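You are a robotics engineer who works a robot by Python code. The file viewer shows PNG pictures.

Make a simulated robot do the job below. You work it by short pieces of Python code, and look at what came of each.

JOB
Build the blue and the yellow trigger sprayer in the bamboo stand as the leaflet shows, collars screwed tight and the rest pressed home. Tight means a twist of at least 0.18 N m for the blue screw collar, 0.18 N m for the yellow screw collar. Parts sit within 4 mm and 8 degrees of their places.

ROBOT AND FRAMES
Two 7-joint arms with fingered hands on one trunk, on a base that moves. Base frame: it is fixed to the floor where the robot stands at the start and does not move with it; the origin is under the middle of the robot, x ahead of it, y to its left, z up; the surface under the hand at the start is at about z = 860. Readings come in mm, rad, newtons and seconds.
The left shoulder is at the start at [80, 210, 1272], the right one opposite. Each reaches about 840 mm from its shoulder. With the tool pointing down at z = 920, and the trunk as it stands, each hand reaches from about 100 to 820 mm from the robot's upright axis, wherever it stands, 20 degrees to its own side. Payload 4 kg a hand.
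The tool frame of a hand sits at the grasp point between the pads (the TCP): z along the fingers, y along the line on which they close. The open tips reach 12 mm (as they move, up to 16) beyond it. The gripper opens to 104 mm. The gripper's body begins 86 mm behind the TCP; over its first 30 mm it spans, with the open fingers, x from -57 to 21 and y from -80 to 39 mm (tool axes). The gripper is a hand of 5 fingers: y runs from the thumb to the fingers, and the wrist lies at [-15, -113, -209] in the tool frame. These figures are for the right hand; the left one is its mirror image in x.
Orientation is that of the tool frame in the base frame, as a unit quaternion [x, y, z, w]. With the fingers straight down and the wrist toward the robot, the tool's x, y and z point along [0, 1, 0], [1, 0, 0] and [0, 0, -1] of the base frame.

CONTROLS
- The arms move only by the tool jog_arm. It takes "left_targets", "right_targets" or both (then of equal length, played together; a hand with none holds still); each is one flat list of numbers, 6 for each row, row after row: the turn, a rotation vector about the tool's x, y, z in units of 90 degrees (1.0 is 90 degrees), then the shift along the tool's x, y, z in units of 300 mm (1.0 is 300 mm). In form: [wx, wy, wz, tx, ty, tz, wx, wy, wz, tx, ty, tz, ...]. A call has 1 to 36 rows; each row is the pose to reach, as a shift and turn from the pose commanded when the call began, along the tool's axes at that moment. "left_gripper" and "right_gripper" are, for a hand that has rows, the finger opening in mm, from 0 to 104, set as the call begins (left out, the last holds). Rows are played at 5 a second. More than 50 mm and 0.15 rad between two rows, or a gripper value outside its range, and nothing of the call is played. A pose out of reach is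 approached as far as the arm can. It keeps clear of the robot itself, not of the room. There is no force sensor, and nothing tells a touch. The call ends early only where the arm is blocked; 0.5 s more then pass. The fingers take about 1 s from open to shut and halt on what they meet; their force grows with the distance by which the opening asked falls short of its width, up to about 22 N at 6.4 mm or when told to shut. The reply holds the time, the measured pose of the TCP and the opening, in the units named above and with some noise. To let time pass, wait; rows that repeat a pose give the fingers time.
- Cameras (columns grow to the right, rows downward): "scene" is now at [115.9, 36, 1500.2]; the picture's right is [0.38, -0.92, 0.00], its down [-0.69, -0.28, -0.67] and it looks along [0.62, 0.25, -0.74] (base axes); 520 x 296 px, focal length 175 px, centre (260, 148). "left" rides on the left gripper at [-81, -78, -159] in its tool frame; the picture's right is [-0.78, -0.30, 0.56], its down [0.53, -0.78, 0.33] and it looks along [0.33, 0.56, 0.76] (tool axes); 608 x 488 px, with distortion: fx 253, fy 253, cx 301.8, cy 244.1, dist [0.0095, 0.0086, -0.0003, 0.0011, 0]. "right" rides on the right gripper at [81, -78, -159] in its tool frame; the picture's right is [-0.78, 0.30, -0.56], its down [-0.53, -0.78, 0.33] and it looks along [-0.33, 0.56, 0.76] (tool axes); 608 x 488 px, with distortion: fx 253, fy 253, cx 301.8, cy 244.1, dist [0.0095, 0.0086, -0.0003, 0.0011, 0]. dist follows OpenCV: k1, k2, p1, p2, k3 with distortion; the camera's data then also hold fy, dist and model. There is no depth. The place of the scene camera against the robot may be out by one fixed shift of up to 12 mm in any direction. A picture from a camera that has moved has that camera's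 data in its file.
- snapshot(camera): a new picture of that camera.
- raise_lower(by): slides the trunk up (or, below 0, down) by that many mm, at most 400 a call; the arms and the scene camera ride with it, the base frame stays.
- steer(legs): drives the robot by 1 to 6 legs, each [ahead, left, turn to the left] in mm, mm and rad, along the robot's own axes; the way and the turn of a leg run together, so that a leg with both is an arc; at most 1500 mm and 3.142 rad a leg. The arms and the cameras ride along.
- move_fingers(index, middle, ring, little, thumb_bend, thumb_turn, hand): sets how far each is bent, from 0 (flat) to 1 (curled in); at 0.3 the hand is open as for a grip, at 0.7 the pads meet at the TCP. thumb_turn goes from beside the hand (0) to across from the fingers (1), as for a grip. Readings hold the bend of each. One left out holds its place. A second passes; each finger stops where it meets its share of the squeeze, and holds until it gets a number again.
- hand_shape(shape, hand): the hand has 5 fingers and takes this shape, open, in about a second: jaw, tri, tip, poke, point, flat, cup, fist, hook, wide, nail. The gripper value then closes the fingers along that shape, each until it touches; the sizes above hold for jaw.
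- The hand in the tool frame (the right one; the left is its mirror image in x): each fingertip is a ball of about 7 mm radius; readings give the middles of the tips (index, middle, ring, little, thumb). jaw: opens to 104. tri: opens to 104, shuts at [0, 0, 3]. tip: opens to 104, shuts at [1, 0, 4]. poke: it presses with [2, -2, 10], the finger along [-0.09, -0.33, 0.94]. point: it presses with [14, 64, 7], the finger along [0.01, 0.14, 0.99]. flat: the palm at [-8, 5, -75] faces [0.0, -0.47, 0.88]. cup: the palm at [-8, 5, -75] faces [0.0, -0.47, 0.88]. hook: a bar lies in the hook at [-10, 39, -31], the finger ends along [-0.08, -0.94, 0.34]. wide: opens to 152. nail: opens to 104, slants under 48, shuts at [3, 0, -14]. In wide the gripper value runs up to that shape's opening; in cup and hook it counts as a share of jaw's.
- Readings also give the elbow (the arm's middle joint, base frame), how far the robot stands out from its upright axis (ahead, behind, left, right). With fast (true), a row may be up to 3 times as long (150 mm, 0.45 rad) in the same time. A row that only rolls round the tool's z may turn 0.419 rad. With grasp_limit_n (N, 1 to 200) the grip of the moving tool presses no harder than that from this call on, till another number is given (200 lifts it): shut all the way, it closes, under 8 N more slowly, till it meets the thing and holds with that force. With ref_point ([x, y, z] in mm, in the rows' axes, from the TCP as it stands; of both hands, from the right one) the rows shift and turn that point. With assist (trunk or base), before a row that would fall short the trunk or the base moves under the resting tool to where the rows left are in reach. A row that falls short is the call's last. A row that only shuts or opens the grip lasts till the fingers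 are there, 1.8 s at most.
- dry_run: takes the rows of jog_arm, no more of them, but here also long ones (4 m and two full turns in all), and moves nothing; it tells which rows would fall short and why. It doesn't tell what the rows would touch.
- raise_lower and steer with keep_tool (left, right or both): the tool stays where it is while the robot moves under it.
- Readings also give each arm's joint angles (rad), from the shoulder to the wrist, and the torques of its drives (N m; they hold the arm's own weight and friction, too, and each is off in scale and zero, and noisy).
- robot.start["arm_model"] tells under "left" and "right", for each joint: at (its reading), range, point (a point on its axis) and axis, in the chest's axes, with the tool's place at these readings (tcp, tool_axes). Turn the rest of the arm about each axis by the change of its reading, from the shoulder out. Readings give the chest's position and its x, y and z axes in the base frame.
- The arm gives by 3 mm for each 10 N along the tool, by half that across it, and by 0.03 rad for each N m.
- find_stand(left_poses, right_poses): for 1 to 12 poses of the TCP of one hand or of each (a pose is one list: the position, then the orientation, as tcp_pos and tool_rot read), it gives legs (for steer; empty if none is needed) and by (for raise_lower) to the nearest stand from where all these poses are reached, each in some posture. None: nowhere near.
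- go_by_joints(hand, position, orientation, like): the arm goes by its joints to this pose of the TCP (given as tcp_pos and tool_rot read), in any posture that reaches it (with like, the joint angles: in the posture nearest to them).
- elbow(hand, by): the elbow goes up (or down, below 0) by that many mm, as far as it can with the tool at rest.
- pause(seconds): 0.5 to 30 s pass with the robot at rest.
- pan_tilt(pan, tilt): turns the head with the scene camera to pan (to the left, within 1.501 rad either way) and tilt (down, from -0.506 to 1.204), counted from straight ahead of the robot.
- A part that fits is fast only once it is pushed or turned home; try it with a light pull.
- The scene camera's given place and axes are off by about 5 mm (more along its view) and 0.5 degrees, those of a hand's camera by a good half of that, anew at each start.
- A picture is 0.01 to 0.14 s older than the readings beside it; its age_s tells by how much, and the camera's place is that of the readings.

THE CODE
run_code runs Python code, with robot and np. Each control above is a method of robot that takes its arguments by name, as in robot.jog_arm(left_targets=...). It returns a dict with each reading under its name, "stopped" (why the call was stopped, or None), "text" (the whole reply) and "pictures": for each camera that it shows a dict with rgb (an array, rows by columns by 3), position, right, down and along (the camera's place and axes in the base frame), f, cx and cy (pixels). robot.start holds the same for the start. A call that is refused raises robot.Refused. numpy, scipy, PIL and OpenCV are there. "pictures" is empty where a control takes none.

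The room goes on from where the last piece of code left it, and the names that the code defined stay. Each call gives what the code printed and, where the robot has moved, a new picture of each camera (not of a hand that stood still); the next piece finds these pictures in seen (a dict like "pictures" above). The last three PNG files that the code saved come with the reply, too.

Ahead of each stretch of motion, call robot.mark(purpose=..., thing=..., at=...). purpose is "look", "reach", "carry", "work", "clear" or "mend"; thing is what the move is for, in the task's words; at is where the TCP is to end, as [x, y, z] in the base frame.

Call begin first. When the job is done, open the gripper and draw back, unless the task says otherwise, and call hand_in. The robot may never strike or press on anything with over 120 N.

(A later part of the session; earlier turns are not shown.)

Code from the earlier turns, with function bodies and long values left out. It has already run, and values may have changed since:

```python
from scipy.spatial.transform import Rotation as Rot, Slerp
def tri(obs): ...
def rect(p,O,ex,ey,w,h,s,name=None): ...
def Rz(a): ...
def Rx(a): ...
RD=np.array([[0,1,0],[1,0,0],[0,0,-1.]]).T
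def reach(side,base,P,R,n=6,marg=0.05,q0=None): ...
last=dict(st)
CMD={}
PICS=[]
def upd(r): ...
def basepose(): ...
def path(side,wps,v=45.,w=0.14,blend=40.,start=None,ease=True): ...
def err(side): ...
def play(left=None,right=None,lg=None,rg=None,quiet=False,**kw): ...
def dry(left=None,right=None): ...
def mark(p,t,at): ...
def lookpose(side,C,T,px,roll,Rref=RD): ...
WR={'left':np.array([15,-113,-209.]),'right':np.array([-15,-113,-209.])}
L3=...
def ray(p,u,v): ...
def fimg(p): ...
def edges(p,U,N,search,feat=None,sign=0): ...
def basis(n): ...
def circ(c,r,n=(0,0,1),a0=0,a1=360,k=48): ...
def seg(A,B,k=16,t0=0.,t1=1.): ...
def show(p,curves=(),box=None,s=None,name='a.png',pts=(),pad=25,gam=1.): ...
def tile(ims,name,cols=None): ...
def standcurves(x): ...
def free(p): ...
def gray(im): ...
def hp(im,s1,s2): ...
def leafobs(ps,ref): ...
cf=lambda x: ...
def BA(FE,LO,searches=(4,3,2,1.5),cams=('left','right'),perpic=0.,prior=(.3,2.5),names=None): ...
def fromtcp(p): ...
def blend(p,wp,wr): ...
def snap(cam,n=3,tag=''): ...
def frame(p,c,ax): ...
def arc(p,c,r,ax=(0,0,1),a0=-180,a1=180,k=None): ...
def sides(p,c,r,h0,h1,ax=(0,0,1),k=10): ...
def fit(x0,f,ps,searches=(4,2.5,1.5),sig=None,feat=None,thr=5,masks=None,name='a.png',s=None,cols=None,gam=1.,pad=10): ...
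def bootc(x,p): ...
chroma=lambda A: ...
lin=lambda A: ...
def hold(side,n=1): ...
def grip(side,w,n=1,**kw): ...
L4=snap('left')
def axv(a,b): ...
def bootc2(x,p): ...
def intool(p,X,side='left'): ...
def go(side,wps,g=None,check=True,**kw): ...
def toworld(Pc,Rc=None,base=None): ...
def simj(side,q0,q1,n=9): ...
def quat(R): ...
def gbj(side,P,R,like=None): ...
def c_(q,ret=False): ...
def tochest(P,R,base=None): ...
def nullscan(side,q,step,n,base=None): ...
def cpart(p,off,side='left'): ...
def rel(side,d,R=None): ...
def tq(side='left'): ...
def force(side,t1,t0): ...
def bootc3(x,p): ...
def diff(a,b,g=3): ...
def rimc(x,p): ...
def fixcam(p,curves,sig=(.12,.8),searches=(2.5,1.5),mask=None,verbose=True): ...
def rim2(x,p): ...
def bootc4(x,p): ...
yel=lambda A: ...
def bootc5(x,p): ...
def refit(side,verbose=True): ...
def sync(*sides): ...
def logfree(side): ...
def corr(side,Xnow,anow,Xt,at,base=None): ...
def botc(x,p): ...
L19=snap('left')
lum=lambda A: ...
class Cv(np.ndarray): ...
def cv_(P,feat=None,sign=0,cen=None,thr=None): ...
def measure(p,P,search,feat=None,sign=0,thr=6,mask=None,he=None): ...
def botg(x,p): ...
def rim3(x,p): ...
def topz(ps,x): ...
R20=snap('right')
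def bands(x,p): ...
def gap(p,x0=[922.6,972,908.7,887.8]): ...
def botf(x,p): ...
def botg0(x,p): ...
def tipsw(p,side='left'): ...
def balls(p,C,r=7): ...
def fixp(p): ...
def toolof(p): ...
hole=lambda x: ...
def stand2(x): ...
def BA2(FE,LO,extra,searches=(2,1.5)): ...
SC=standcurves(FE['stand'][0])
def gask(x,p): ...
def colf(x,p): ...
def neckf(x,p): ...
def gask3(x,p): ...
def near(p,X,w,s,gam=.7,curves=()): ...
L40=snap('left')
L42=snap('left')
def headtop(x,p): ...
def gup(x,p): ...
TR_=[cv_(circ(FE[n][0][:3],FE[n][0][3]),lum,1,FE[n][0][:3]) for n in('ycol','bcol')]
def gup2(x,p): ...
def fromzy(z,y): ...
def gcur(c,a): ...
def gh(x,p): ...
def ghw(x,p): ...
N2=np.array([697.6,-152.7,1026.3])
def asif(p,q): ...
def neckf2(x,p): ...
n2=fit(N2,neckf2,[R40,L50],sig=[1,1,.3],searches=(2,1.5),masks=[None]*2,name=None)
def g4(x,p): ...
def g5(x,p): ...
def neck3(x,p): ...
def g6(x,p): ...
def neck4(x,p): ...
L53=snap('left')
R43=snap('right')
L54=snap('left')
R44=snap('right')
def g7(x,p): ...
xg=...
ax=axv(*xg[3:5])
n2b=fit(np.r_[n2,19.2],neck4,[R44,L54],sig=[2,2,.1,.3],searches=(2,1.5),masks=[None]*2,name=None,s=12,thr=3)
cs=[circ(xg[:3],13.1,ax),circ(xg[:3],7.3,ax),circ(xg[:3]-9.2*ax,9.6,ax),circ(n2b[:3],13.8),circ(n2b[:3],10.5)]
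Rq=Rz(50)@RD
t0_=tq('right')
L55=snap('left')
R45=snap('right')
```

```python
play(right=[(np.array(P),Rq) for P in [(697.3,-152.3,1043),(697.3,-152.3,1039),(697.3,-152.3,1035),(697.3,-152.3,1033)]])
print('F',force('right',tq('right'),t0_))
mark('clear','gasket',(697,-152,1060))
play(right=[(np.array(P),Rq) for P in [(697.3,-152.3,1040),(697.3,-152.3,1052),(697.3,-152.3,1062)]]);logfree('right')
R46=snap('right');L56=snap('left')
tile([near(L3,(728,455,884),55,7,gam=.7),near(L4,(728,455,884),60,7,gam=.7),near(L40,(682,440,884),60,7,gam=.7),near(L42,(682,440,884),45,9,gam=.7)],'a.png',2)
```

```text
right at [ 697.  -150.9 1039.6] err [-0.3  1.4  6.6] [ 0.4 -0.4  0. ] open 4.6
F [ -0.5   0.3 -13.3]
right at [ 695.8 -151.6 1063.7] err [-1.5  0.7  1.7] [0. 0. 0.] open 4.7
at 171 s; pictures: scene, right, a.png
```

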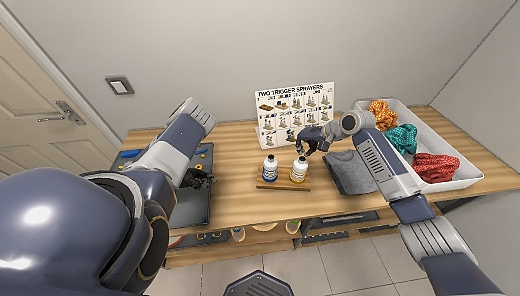

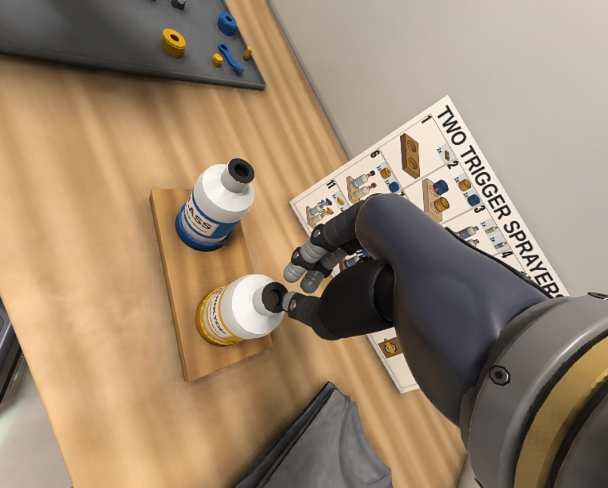

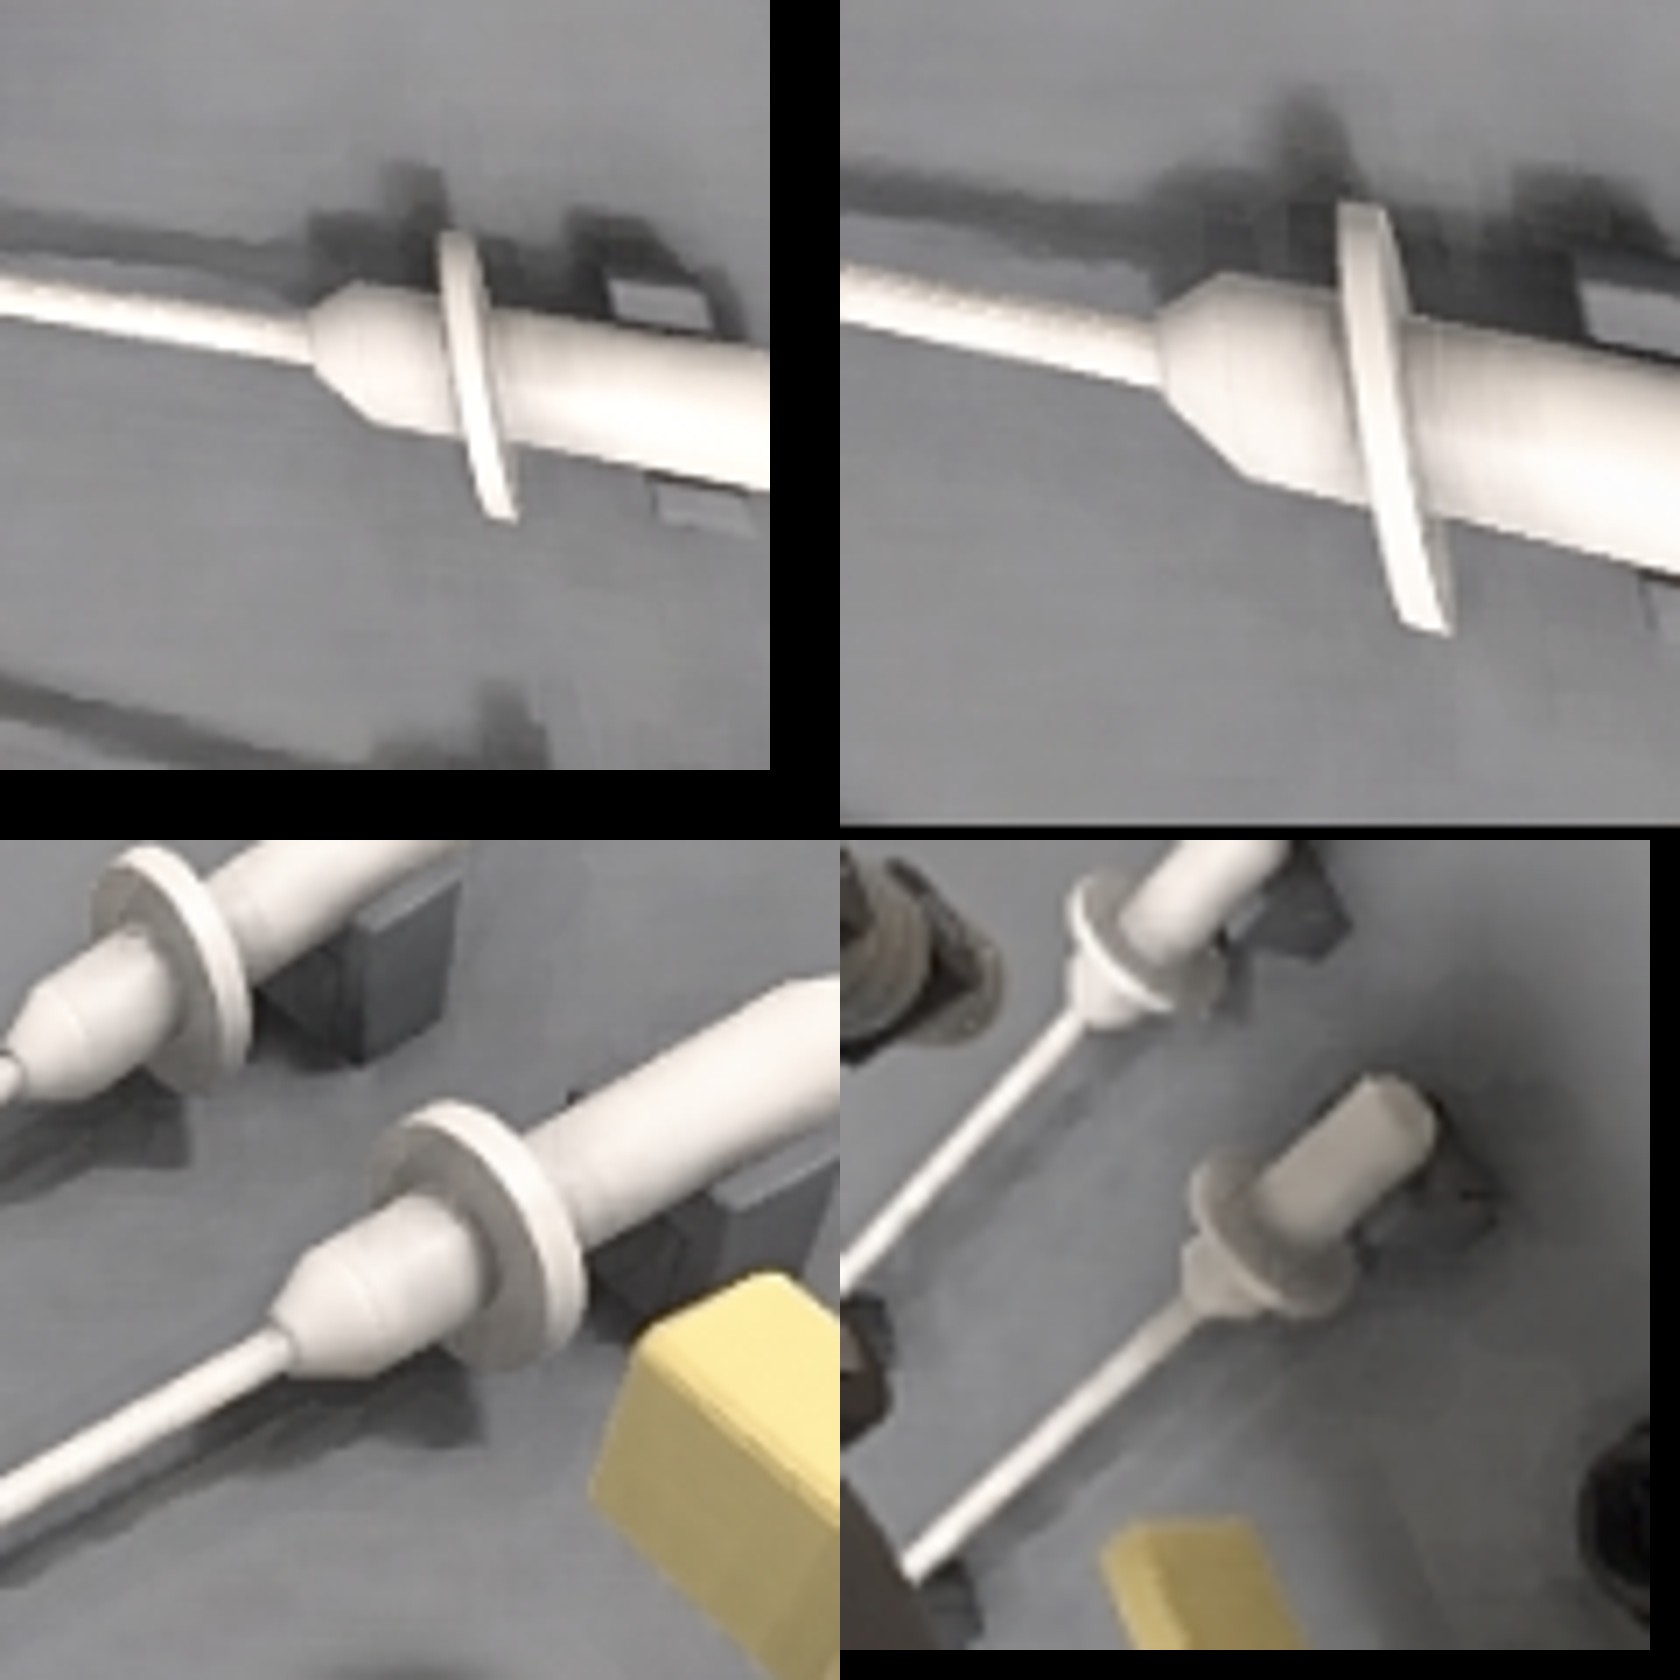

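```python
np.set_printoptions(precision=2)
def dirv(az,el): return np.array([np.cos(np.radians(el))*np.cos(np.radians(az)),np.cos(np.radians(el))*np.sin(np.radians(az)),np.sin(np.radians(el))])
def tubec(c,ax,p,rs=6,rf=13,rp=7,rt=2.5,Ls=34,Lt=145):
    "c: middle of the flange, ax: toward the stem's top"
    o=[cv_(s_,None,0,c) for s_ in sides(p,c,rs,8,Ls-4,ax,k=8)+sides(p,c,rt,-Lt+4,-24,ax,k=24)]
    return o
def tubef(x,p):
    c=np.array(x[:3]);ax=dirv(x[3],x[4]);return tubec(c,ax,p,x[5],13,7,x[6])
A=tri([(L3,250+660/3-.5,150+765/3-.5),(L40,482,75),(L42,230+412/5,200+168/5)]);print('flange2',A)
B=tri([(L40,526.5,114),(L42,230+480/5,200+325/5)]);print('flange1',B)
print('end2',tri([(L3,250+160/3-.5,150+683/3-.5),(L40,317.5,182.5),(L19,442.5,140)]),'end1',tri([(L3,250+152/3-.5,150+857/3-.5),(L40,331,223),(L19,434.5,172)]))
print('top2',tri([(L3,250+802/3-.5,150+785/3-.5),(L42,230+468/5,200+97/5)]),'top1',tri([(L40,580,86),(L42,230+550/5,200+255/5)]))
x2=fit(np.r_[A[0],-77,0,6,2.5],tubef,[L3,L4,L40,L42],sig=[2,.5,2,2,2,1,1],searches=(3,1.5),name=None)
x1=fit(np.r_[B[0],-77,0,6,2.5],tubef,[L3,L19,L40,L42],sig=[2,.5,2,2,2,1,1],searches=(3,1.5),name=None)
ax=dirv(x2[3],0);side=np.cross([0,0,1],ax)
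ims=[rect(p,x2[:3]-ax*30+side*22+[0,0,z],ax,-side,75,44,12) for p,z in((L3,0),(L4,0))]+[rect(L40,x2[:3]-ax*30-side*10+[0,0,20],ax,np.array([0,0,-1.]),75,44,12),rect(R20,x2[:3]+ax*25-side*22+[0,0,20],side,np.array([0,0,-1.]),44,44,12)]
tile([(255*(i/255.)**.7).astype(np.uint8) for i in ims],'a.png',2)
```

```text
flange2 (array([731.67, 447.27, 883.66]), [0.6, 0.9, 1.3])
flange1 (array([682.65, 435.59, 884.28]), [0.2, 0.2])
end2 (array([699.42, 590.94, 883.23]), [0.9, 0.2, 1.1]) end1 (array([650.34, 579.69, 883.34]), [0.6, 0.3, 0.5])
top2 (array([738.41, 422.3 , 884.14]), [1.1, 1.1]) top1 (array([688.86, 410.54, 883.68]), [0.7, 0.7])
fit [732.79 447.28 883.45 -76.92  -0.17   5.95   1.92] sd [0.14 0.5  0.22 0.08 0.18 0.11 0.08] med 0.16 n 154
fit [683.69 435.6  884.35 -77.28   0.55   5.87   1.92] sd [0.31 0.5  0.43 0.19 0.29 0.18 0.07] med 0.12 n 155
at 171 s; pictures: a.png
```

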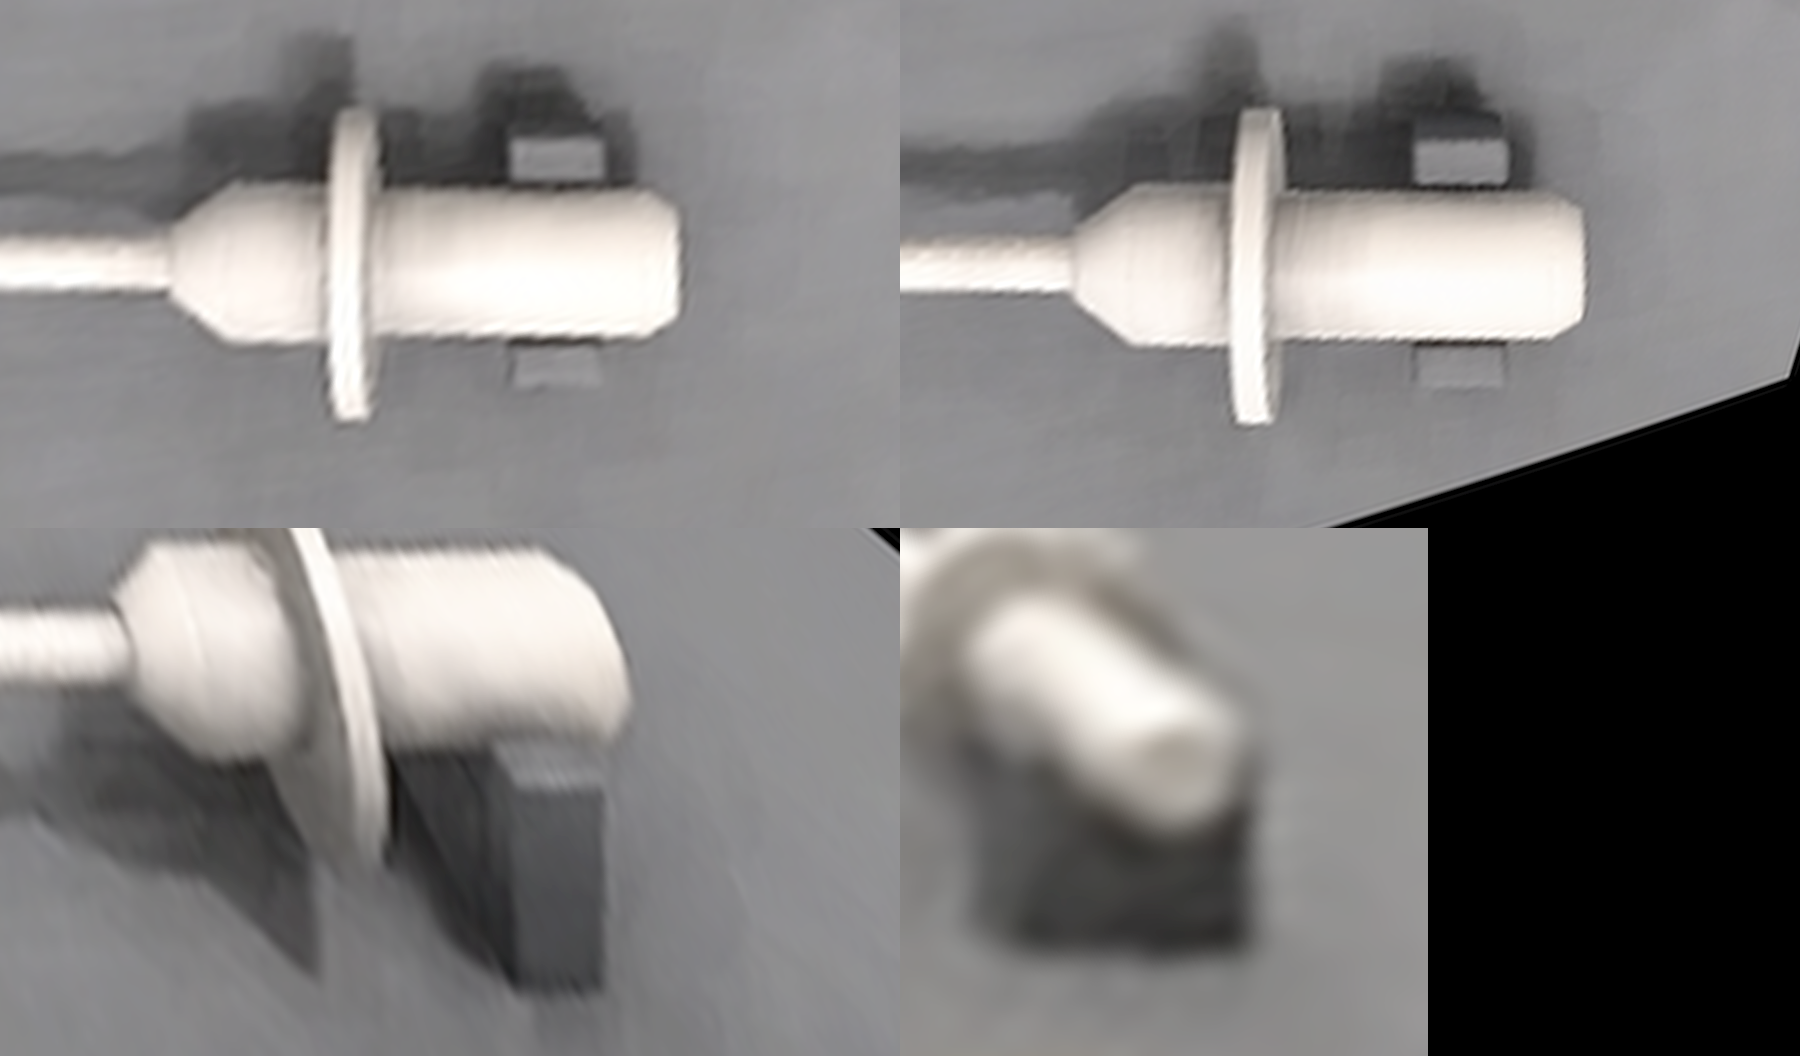

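```python
np.set_printoptions(precision=1)
for roll in (0,15,30):
    P,R=lookpose('right',np.array([590,-405,1130.]),(696,-90,1080),(130,170),roll);print(roll,P,R[:,2],P+R@WR['right'],reach('right',basepose(),P,R,q0=last['right_joint angles']))
Pob,Rob=lookpose('right',np.array([590,-405,1130.]),(696,-90,1080),(130,170),15)
AXT=dirv(-77.1,0);F1=x1[:3]-AXT*.65;F1[2]=883.8;F2=x2[:3]-AXT*.65;F2[2]=883.8
Rg=Rz(12.9)@Rx(35)@RD;Pg=F1-Rg@[0,0,3.4]
pr=path('right',[((700,-220,1075),Slerp([0,1],Rot.from_matrix([CMD['right'][1],Rob]))(.3).as_matrix()),(Pob,Rob)])
pl=path('left',[((640,330,1040),Slerp([0,1],Rot.from_matrix([CMD['left'][1],Rg]))(.75).as_matrix()),(Pg+[5,-22,70],Rg),(Pg+[2,-9,26],Rg,20)],blend=25)
n=max(len(pl),len(pr));dry(left=pl+[pl[-1]]*(n-len(pl)),right=pr+[pr[-1]]*(n-len(pr)));print(len(pl),len(pr))
```

```text
0 [ 699.2 -305.4 1003.4] [ 0.   0.8 -0.6] [ 599.5 -507.3 1080.5] [ 0.4  0.9 -0.5  0.5  1.8 -1.3 -1. ]
15 [ 670.2 -298.   988.6] [-0.1  0.8 -0.5] [ 582.3 -502.9 1072. ] [ 0.4  0.8 -0.5  0.6  1.7 -1.3 -0.7]
30 [ 638.9 -288.5  982. ] [-0.2  0.9 -0.4] [ 563.8 -497.3 1068.3] [ 0.5  0.7 -0.6  0.7  1.6 -1.4 -0.4]
every row is in reach
left fingertips at the last pose, as now bent (base frame): [[712.0, 434.0, 908.0], [687.0, 405.0, 956.0], [682.0, 412.0, 973.0], [680.0, 418.0, 984.0], [659.0, 421.0, 910.0]]
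right fingertips at the last pose, as now bent (base frame): [[676.0, -288.0, 995.0], [681.0, -297.0, 980.0], [674.0, -358.0, 997.0], [676.0, -370.0, 990.0], [660.0, -297.0, 985.0]]
18 10
at 171 s; pictures: scene
```

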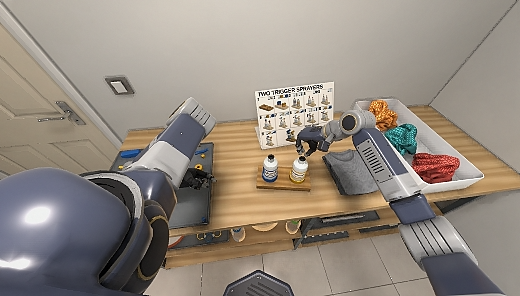

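```python
import inspect
import os
from PIL import Image
ps=snap('scene',3); pL=snap('left',2); pR=snap('right',2)
print(type(ps), ps.keys() if isinstance(ps,dict) else None)
Image.fromarray(np.clip(ps['rgb'],0,255).astype(np.uint8)).resize((1560,888),Image.BICUBIC).save('a.png')
Image.fromarray(np.clip(np.hstack([pL['rgb'],pR['rgb']]),0,255).astype(np.uint8)).save('b.png')
print(os.listdir('.'))
print(last['text'])
print(pl[-1],pr[-1])
```

```text
<class 'dict'> dict_keys(['position', 'right', 'down', 'along', 'f', 'cx', 'cy', 'age_s', 'rgb', 'cam', 'tag', 'left_pose', 'left_tips', 'left_cmd', 'right_pose', 'right_tips', 'right_cmd', 'id'])
['now.json', '.link', '.new', 'a.png', '.mark', 'c.png', '.shown', 'printed.txt', 'pics', 'b.png']
t: 170.6
left_tcp_pos: [561.2, 188.8, 1017.1]
left_tool_rot: [-0.397, -0.633, 0.633, -0.201]
left_opening: 38.6
left_shape: tip
left_bend: [0.53, 0.93, 0.95, 0.96, 0.55, 1.0]
left_fingertips: [[-0.7, 26.5, 4.6], [9.4, -4.4, -47.6], [25.6, -6.8, -56.3], [36.0, -8.6, -61.5], [0.0, -27.9, 3.2]]
left_joint angles: [0.431, 1.332, 2.248, 1.44, -1.243, -1.948, -0.932]
left_joint torques: [-0.65, 12.4, -3.26, 0.62, 0.09, -1.19, -0.15]
left_elbow: [570.0, 176.4, 1293.7]
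right_tcp_pos: [695.8, -151.6, 1063.7]
right_tool_rot: [0.342, 0.94, 0.0, 0.0]
right_opening: 4.7
right_shape: tri
right_bend: [0.68, 0.68, 0.95, 0.96, 0.68, 1.0]
right_fingertips: [[8.4, 8.5, 3.7], [-8.5, 11.1, 4.6], [-24.8, -6.9, -54.3], [-37.4, -7.2, -62.3], [0.0, -10.0, 3.0]]
right_joint angles: [0.155, 1.002, -0.897, 1.162, 1.049, -1.264, -0.487]
right_joint torques: [0.3, 15.11, 3.7, 5.3, 0.22, 0.71, -0.08]
right_elbow: [371.4, -369.2, 1178.4]
right joints allow a turn about the tool's z of: [2.618, -1.047]
trunk travel left (down, up): [-726.0, 114.0]
robot x, y, heading: [142.4, -23.9, -0.287]
stands out: [634.0, 270.0, 581.0, 338.0]
chest position: [145.9, -25.7, 1351.0]
chest axes: [[0.9577, -0.2878, -0.0028], [0.2878, 0.9577, -0.001], [0.003, 0.0001, 1.0]]
head pan, tilt: [0.391, 0.836]
(array([686. , 425.3, 912.6]), array([[-0.2,  1. , -0.1],
       [ 0.8,  0.2,  0.6],
       [ 0.6,  0. , -0.8]])) (array([ 670.2, -298. ,  988.6]), array([[-0.2,  1. , -0.1],
       [ 0.5,  0.2,  0.8],
       [ 0.8,  0.2, -0.5]]))
at 171 s; pictures: a.png, b.png
```

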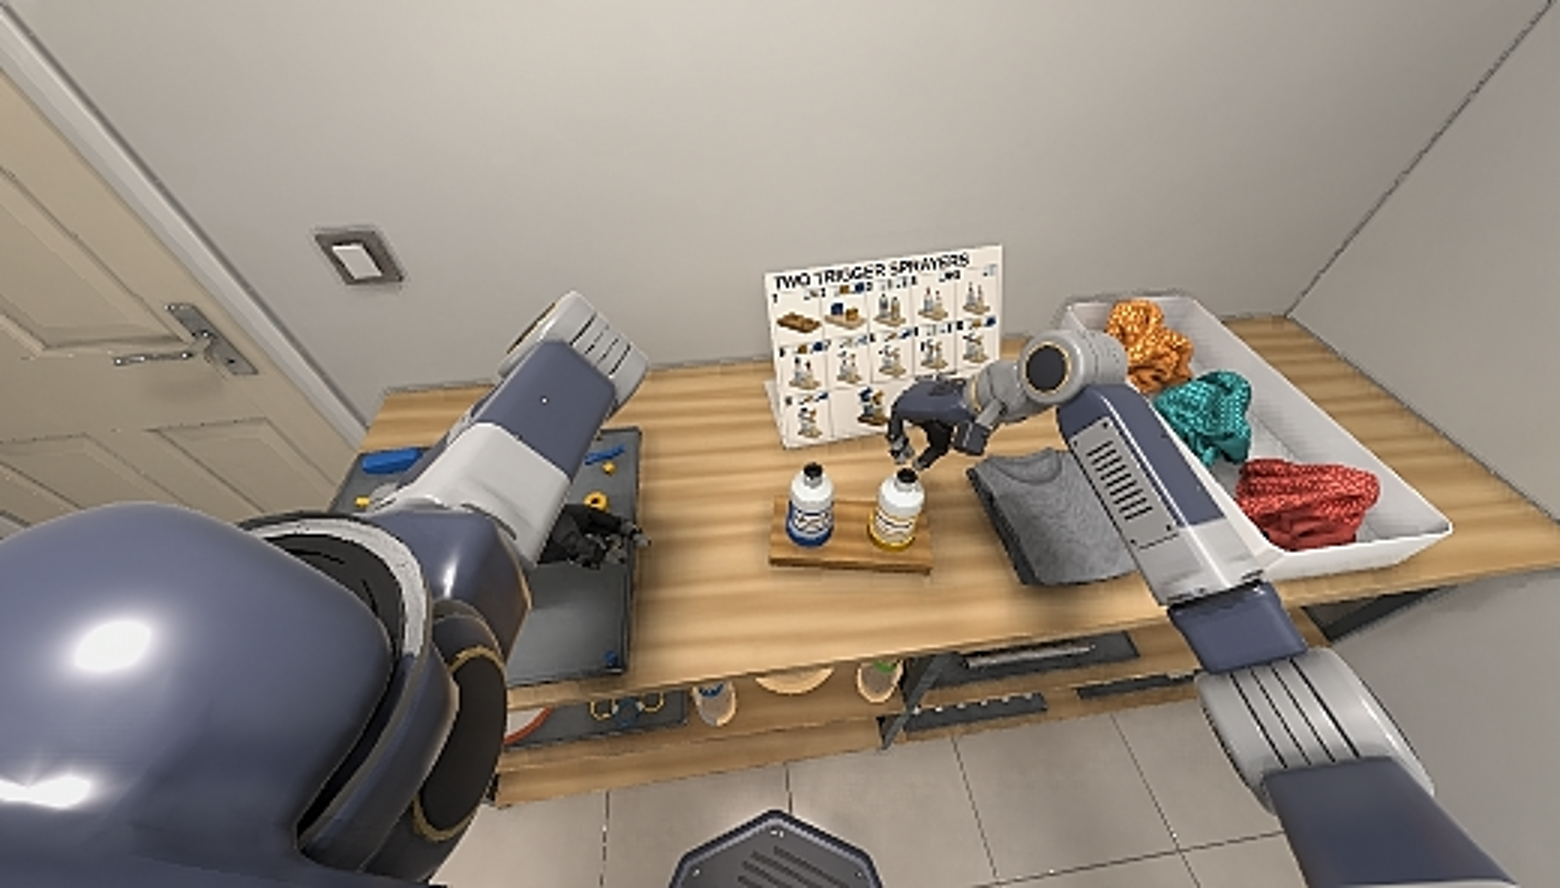

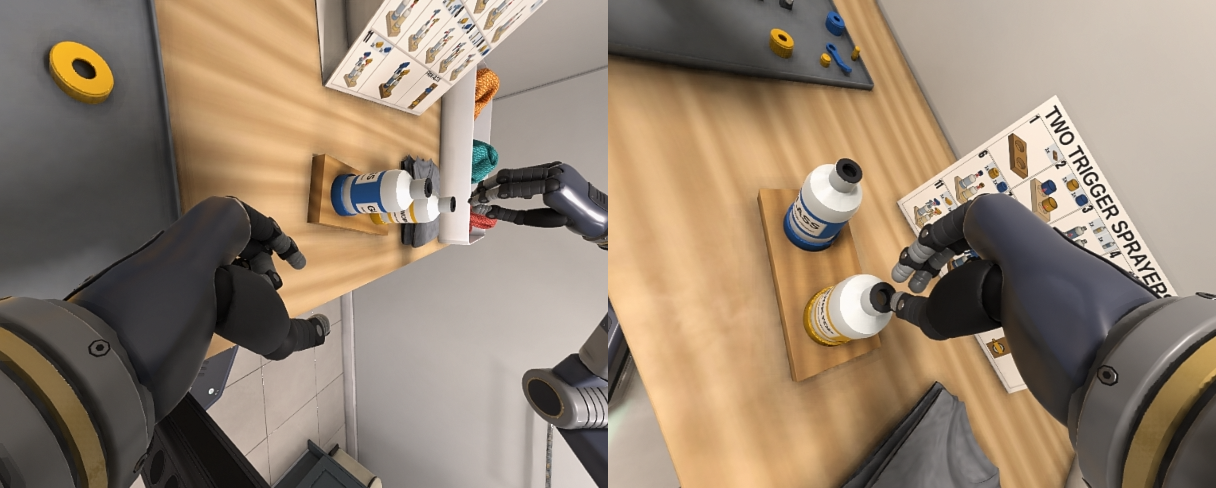

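```python
mark('reach','dip tube',Pg)
play(left=pl,right=pr)
logfree('left'); logfree('right')
print(err('left'),err('right'))
pL=snap('left',3); pR=snap('right',3); ps=snap('scene',3)
print(pL['id'],pR['id'])
im=near(pL,F1,120,3)
tile([im],'a.png')
```

```text
left at [684.9 425.8 912.4] err [-1.1  0.5 -0.2] [0.  0.  0.2] open 38.6
right at [ 669.8 -297.   988.2] err [-0.4  1.  -0.4] [ 0.1 -0.3  0.1] open 4.7
(array([-0.9,  0.5, -0.2]), array([0. , 0. , 0.2])) (array([-0.4,  0.8, -0.2]), array([ 0.1, -0.3,  0.1]))
113 114
at 175 s; pictures: scene, right, left, a.png
```

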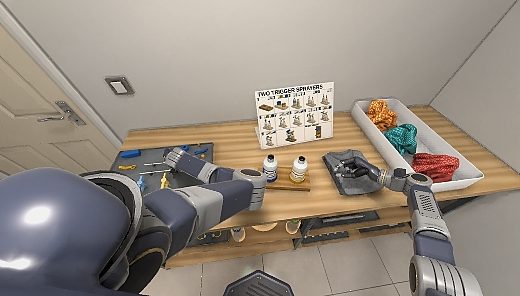

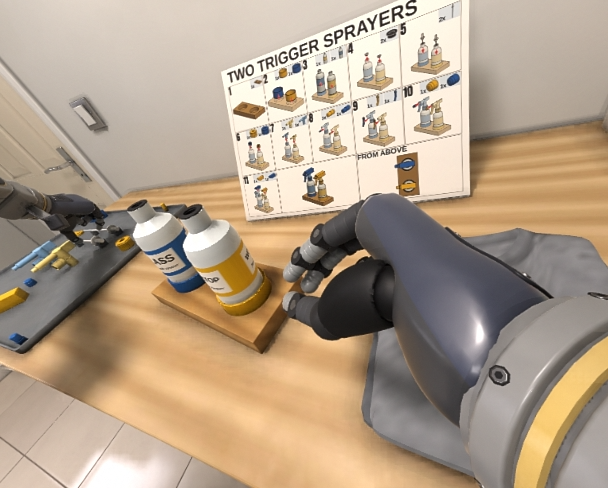

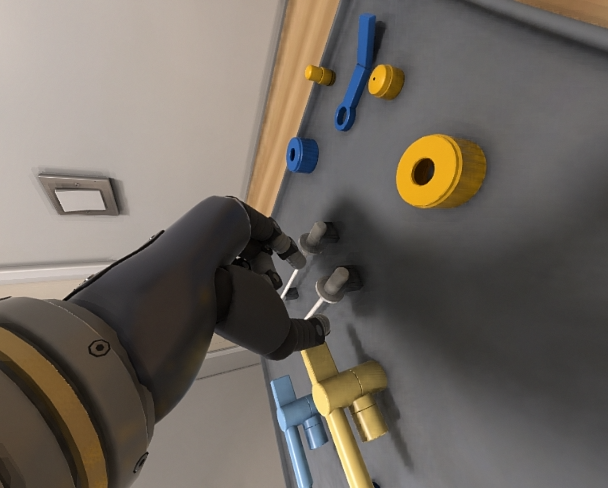

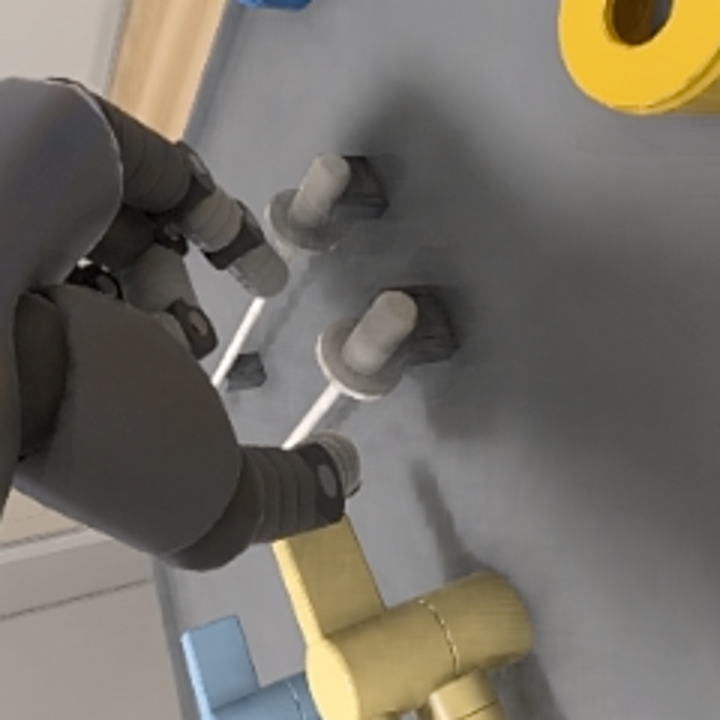

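```python
print(F1,F2,AXT)
def tubemodel(c,ax):
    cs=[circ(c+ax*1.65,13,ax),circ(c-ax*1.65,13,ax),circ(c+ax*27.2,6,ax),seg(c-ax*16,c-ax*147)]
    return cs
im=near(pL,F1,70,6,curves=tubemodel(F1,AXT)+tubemodel(F2,AXT))
im2=near(pL,F1,70,6)
tile([im,im2],'a.png')
print([ (k,p['tag'],p['cam']) for k,p in enumerate(PICS)][-5:] if isinstance(PICS,list) else type(PICS))
print(last['left_fingertips'])
```

```text
[683.5 436.2 883.8] [732.6 447.9 883.8] [ 0.2 -1.   0. ]
Traceback (most recent call last):
  File "code109", line 8, in <module>
    print([ (k,p['tag'],p['cam']) for k,p in enumerate(PICS)][-5:] if isinstance(PICS,list) else type(PICS))
               ~^^^^^^^
KeyError: 'tag'
at 175 s; pictures: a.png
```

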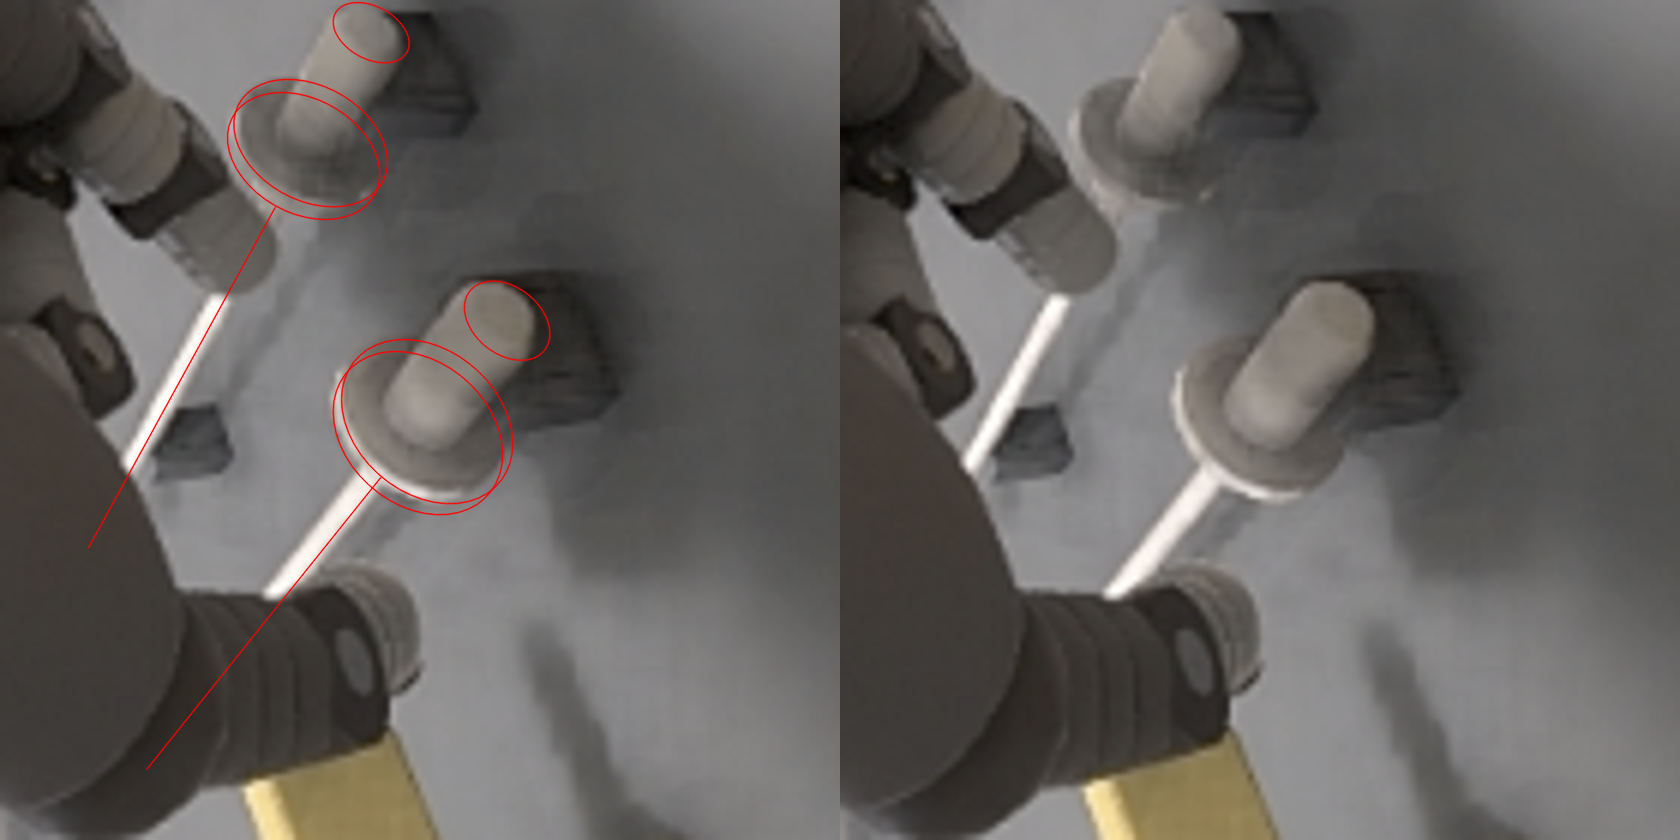

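```python
L57=pL; R47=pR
def tf(x,p):
    c=F1+x[0]*p['right']+x[1]*p['down']
    ax=AXT
    cs=[cv_(arc(p,c-ax*1.65,13,ax,-60,60) ), ]
    return cs
import itertools
# look at helper conventions
print(arc(pL,F1,13,AXT,-10,10,3))
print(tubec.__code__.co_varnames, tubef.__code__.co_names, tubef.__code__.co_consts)
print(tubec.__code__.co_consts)
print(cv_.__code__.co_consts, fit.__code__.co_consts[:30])
print(type(tubef([683.5,436.2,883.8,-77.1,0,6,13,7,2.5,34,145],pL)) if False else '')
print(TR_ if not callable(TR_) else 'fn')
```

```text
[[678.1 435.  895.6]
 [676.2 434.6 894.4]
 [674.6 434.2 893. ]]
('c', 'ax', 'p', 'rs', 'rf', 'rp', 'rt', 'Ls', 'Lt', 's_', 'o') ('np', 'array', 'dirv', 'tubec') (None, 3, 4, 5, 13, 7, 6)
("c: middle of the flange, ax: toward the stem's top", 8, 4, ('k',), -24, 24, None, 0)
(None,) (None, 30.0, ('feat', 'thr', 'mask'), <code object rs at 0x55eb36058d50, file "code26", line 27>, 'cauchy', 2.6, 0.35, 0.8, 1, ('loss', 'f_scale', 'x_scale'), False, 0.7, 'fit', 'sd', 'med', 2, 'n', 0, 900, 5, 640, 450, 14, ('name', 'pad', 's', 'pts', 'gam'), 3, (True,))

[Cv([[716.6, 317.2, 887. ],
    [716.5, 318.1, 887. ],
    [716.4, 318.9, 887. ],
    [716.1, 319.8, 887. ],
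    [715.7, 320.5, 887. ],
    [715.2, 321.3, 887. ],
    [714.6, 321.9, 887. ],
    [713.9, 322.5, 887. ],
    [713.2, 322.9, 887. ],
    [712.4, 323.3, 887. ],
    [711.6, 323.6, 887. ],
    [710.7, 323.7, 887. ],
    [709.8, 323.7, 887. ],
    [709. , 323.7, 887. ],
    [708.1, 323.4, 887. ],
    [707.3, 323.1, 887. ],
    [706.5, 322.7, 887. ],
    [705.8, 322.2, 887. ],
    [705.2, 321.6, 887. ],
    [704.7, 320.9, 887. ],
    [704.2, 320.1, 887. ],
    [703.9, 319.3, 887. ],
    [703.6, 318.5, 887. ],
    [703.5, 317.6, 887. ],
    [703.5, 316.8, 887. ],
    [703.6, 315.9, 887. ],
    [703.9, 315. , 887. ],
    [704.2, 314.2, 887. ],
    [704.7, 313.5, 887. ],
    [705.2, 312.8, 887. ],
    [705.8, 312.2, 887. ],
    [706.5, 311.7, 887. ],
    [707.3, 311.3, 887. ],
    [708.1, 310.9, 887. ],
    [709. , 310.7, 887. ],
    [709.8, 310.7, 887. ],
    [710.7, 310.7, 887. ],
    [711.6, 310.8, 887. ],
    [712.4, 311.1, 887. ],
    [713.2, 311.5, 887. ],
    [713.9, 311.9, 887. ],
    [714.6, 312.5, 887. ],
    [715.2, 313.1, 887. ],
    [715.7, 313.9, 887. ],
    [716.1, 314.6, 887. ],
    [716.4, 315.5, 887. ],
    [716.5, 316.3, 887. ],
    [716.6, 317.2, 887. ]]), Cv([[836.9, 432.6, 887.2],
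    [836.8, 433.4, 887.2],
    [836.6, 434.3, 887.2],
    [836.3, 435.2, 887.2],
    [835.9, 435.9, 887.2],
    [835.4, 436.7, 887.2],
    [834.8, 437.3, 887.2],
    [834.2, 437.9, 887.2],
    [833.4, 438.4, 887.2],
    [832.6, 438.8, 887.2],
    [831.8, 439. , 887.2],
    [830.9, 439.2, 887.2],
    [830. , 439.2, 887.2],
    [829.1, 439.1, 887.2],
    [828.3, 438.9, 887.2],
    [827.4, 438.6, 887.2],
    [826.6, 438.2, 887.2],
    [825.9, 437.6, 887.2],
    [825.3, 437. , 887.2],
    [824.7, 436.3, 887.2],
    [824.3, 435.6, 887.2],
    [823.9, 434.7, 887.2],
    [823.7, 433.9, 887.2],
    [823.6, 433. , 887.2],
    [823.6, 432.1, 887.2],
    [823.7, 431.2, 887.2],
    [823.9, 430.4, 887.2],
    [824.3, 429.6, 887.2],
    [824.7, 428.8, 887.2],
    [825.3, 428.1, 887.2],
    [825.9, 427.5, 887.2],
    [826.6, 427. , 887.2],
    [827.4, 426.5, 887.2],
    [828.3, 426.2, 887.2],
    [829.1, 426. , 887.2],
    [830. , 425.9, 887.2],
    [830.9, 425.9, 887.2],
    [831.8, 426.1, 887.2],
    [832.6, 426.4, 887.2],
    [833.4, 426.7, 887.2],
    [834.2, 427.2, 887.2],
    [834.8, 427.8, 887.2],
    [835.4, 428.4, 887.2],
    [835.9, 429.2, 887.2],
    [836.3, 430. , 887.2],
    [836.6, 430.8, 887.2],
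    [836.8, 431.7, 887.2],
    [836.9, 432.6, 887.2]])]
at 175 s; pictures: none, as the robot has not moved
```

```python
def tf(x,p):
    c=F1+x[0]*p['right']+x[1]*p['down']
    ax=AXT
    return [cv_(circ(c+ax*1.65,13,ax,k=60)),cv_(seg(c-ax*45,c-ax*70)+np.cross(ax,c-p['position'])/np.linalg.norm(np.cross(ax,c-p['position']))*2.0),cv_(seg(c-ax*45,c-ax*70)-np.cross(ax,c-p['position'])/np.linalg.norm(np.cross(ax,c-p['position']))*2.0)]
r_=fit([-1.1,-1.0],tf,[pL],searches=(1.5,1.0),name='a.png',thr=3)
print(r_)
x=r_[0] if isinstance(r_,tuple) else r_
F1n=F1+x[0]*pL['right']+x[1]*pL['down']; print(F1n, Rg.T@(F1n-F1))
im=near(pL,F1,70,6,curves=tubemodel(F1n,AXT)+tubemodel(F2+F1n-F1,AXT))
im2=near(pL,np.array([710,317.2,887]),70,6,curves=list(TR_))
tile([im,im2],'b.png')
```

```text
fit [-1.2 -0.4] sd [0.2 0.2] med 0.13 n 41
[-1.2 -0.4]
[684.1 436.5 884.9] [ 0.8  0.7 -0.8]
at 175 s; pictures: a.png, b.png
```

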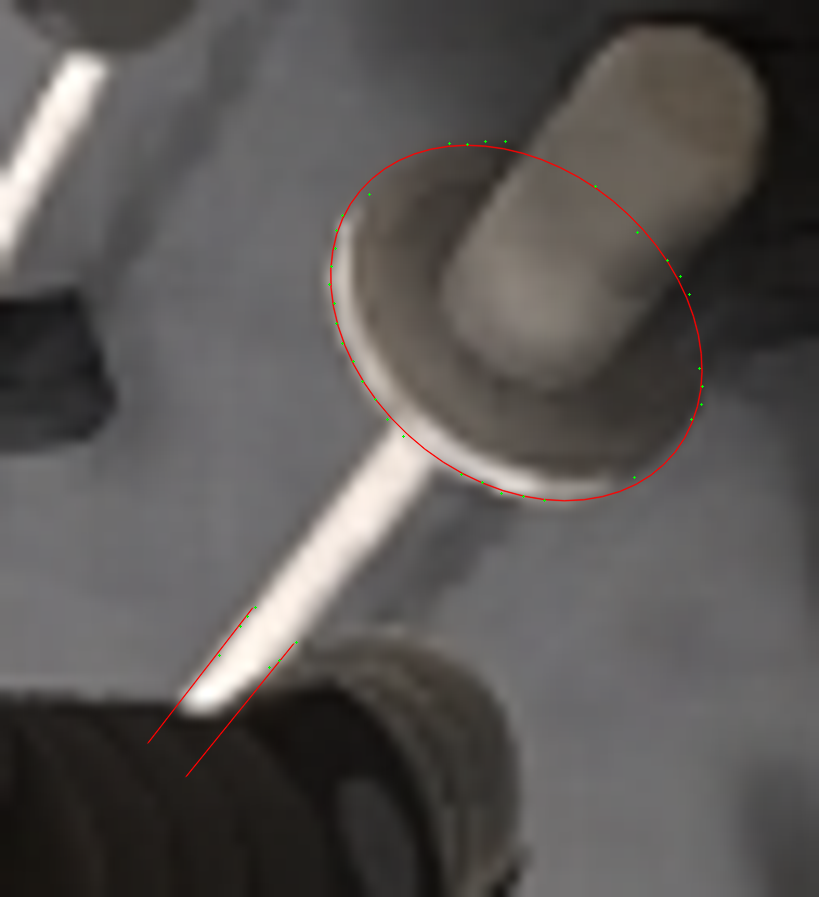

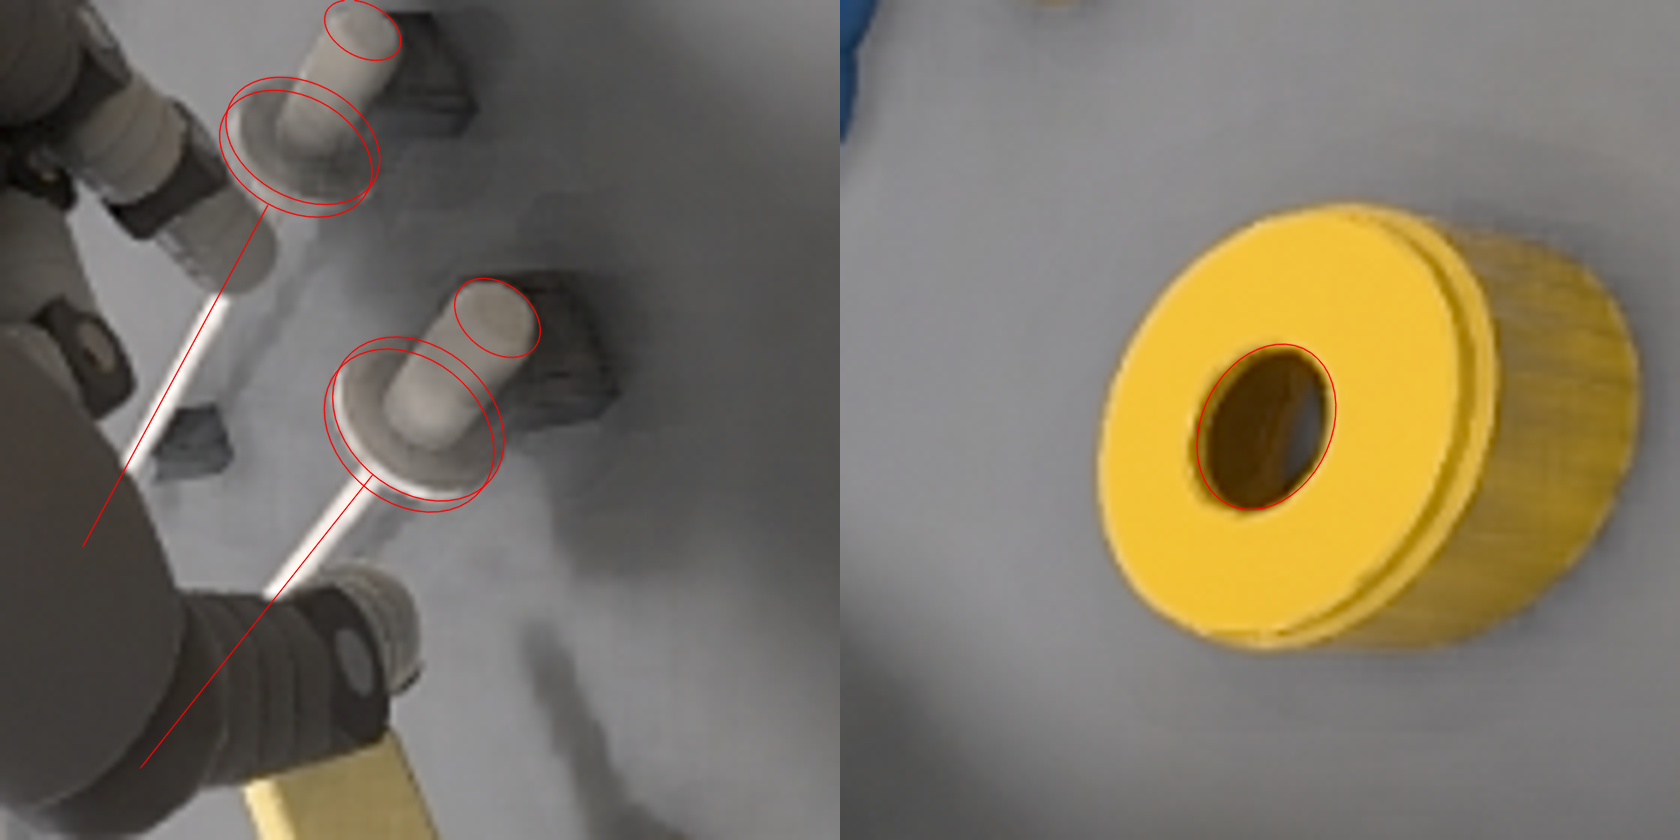

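```python
F1m=F1+0.5*(F1n-F1)
Pg=F1m-Rg@np.array([0,0,3.6])
t0=tq('left')
go('left',[(Pg,Rg,12)])
print(force('left',tq('left'),t0))
pL=snap('left',3); L58=pL
print(last['left_fingertips'])
im=near(pL,F1,70,6,curves=tubemodel(F1m,AXT))
im2=near(pL,F1,70,6)
tile([im,im2],'a.png')
```

```text
left at [682.9 433.  887.8] err [-1.4 -1.4  0.5] [0.  0.  0.2] open 38.6
[-3.5 -3.2  2.5]
[[-0.7, 26.5, 4.6], [9.4, -4.4, -47.6], [25.6, -6.8, -56.3], [36.0, -8.6, -61.5], [0.0, -27.9, 3.2]]
at 177 s; pictures: scene, left, a.png
```

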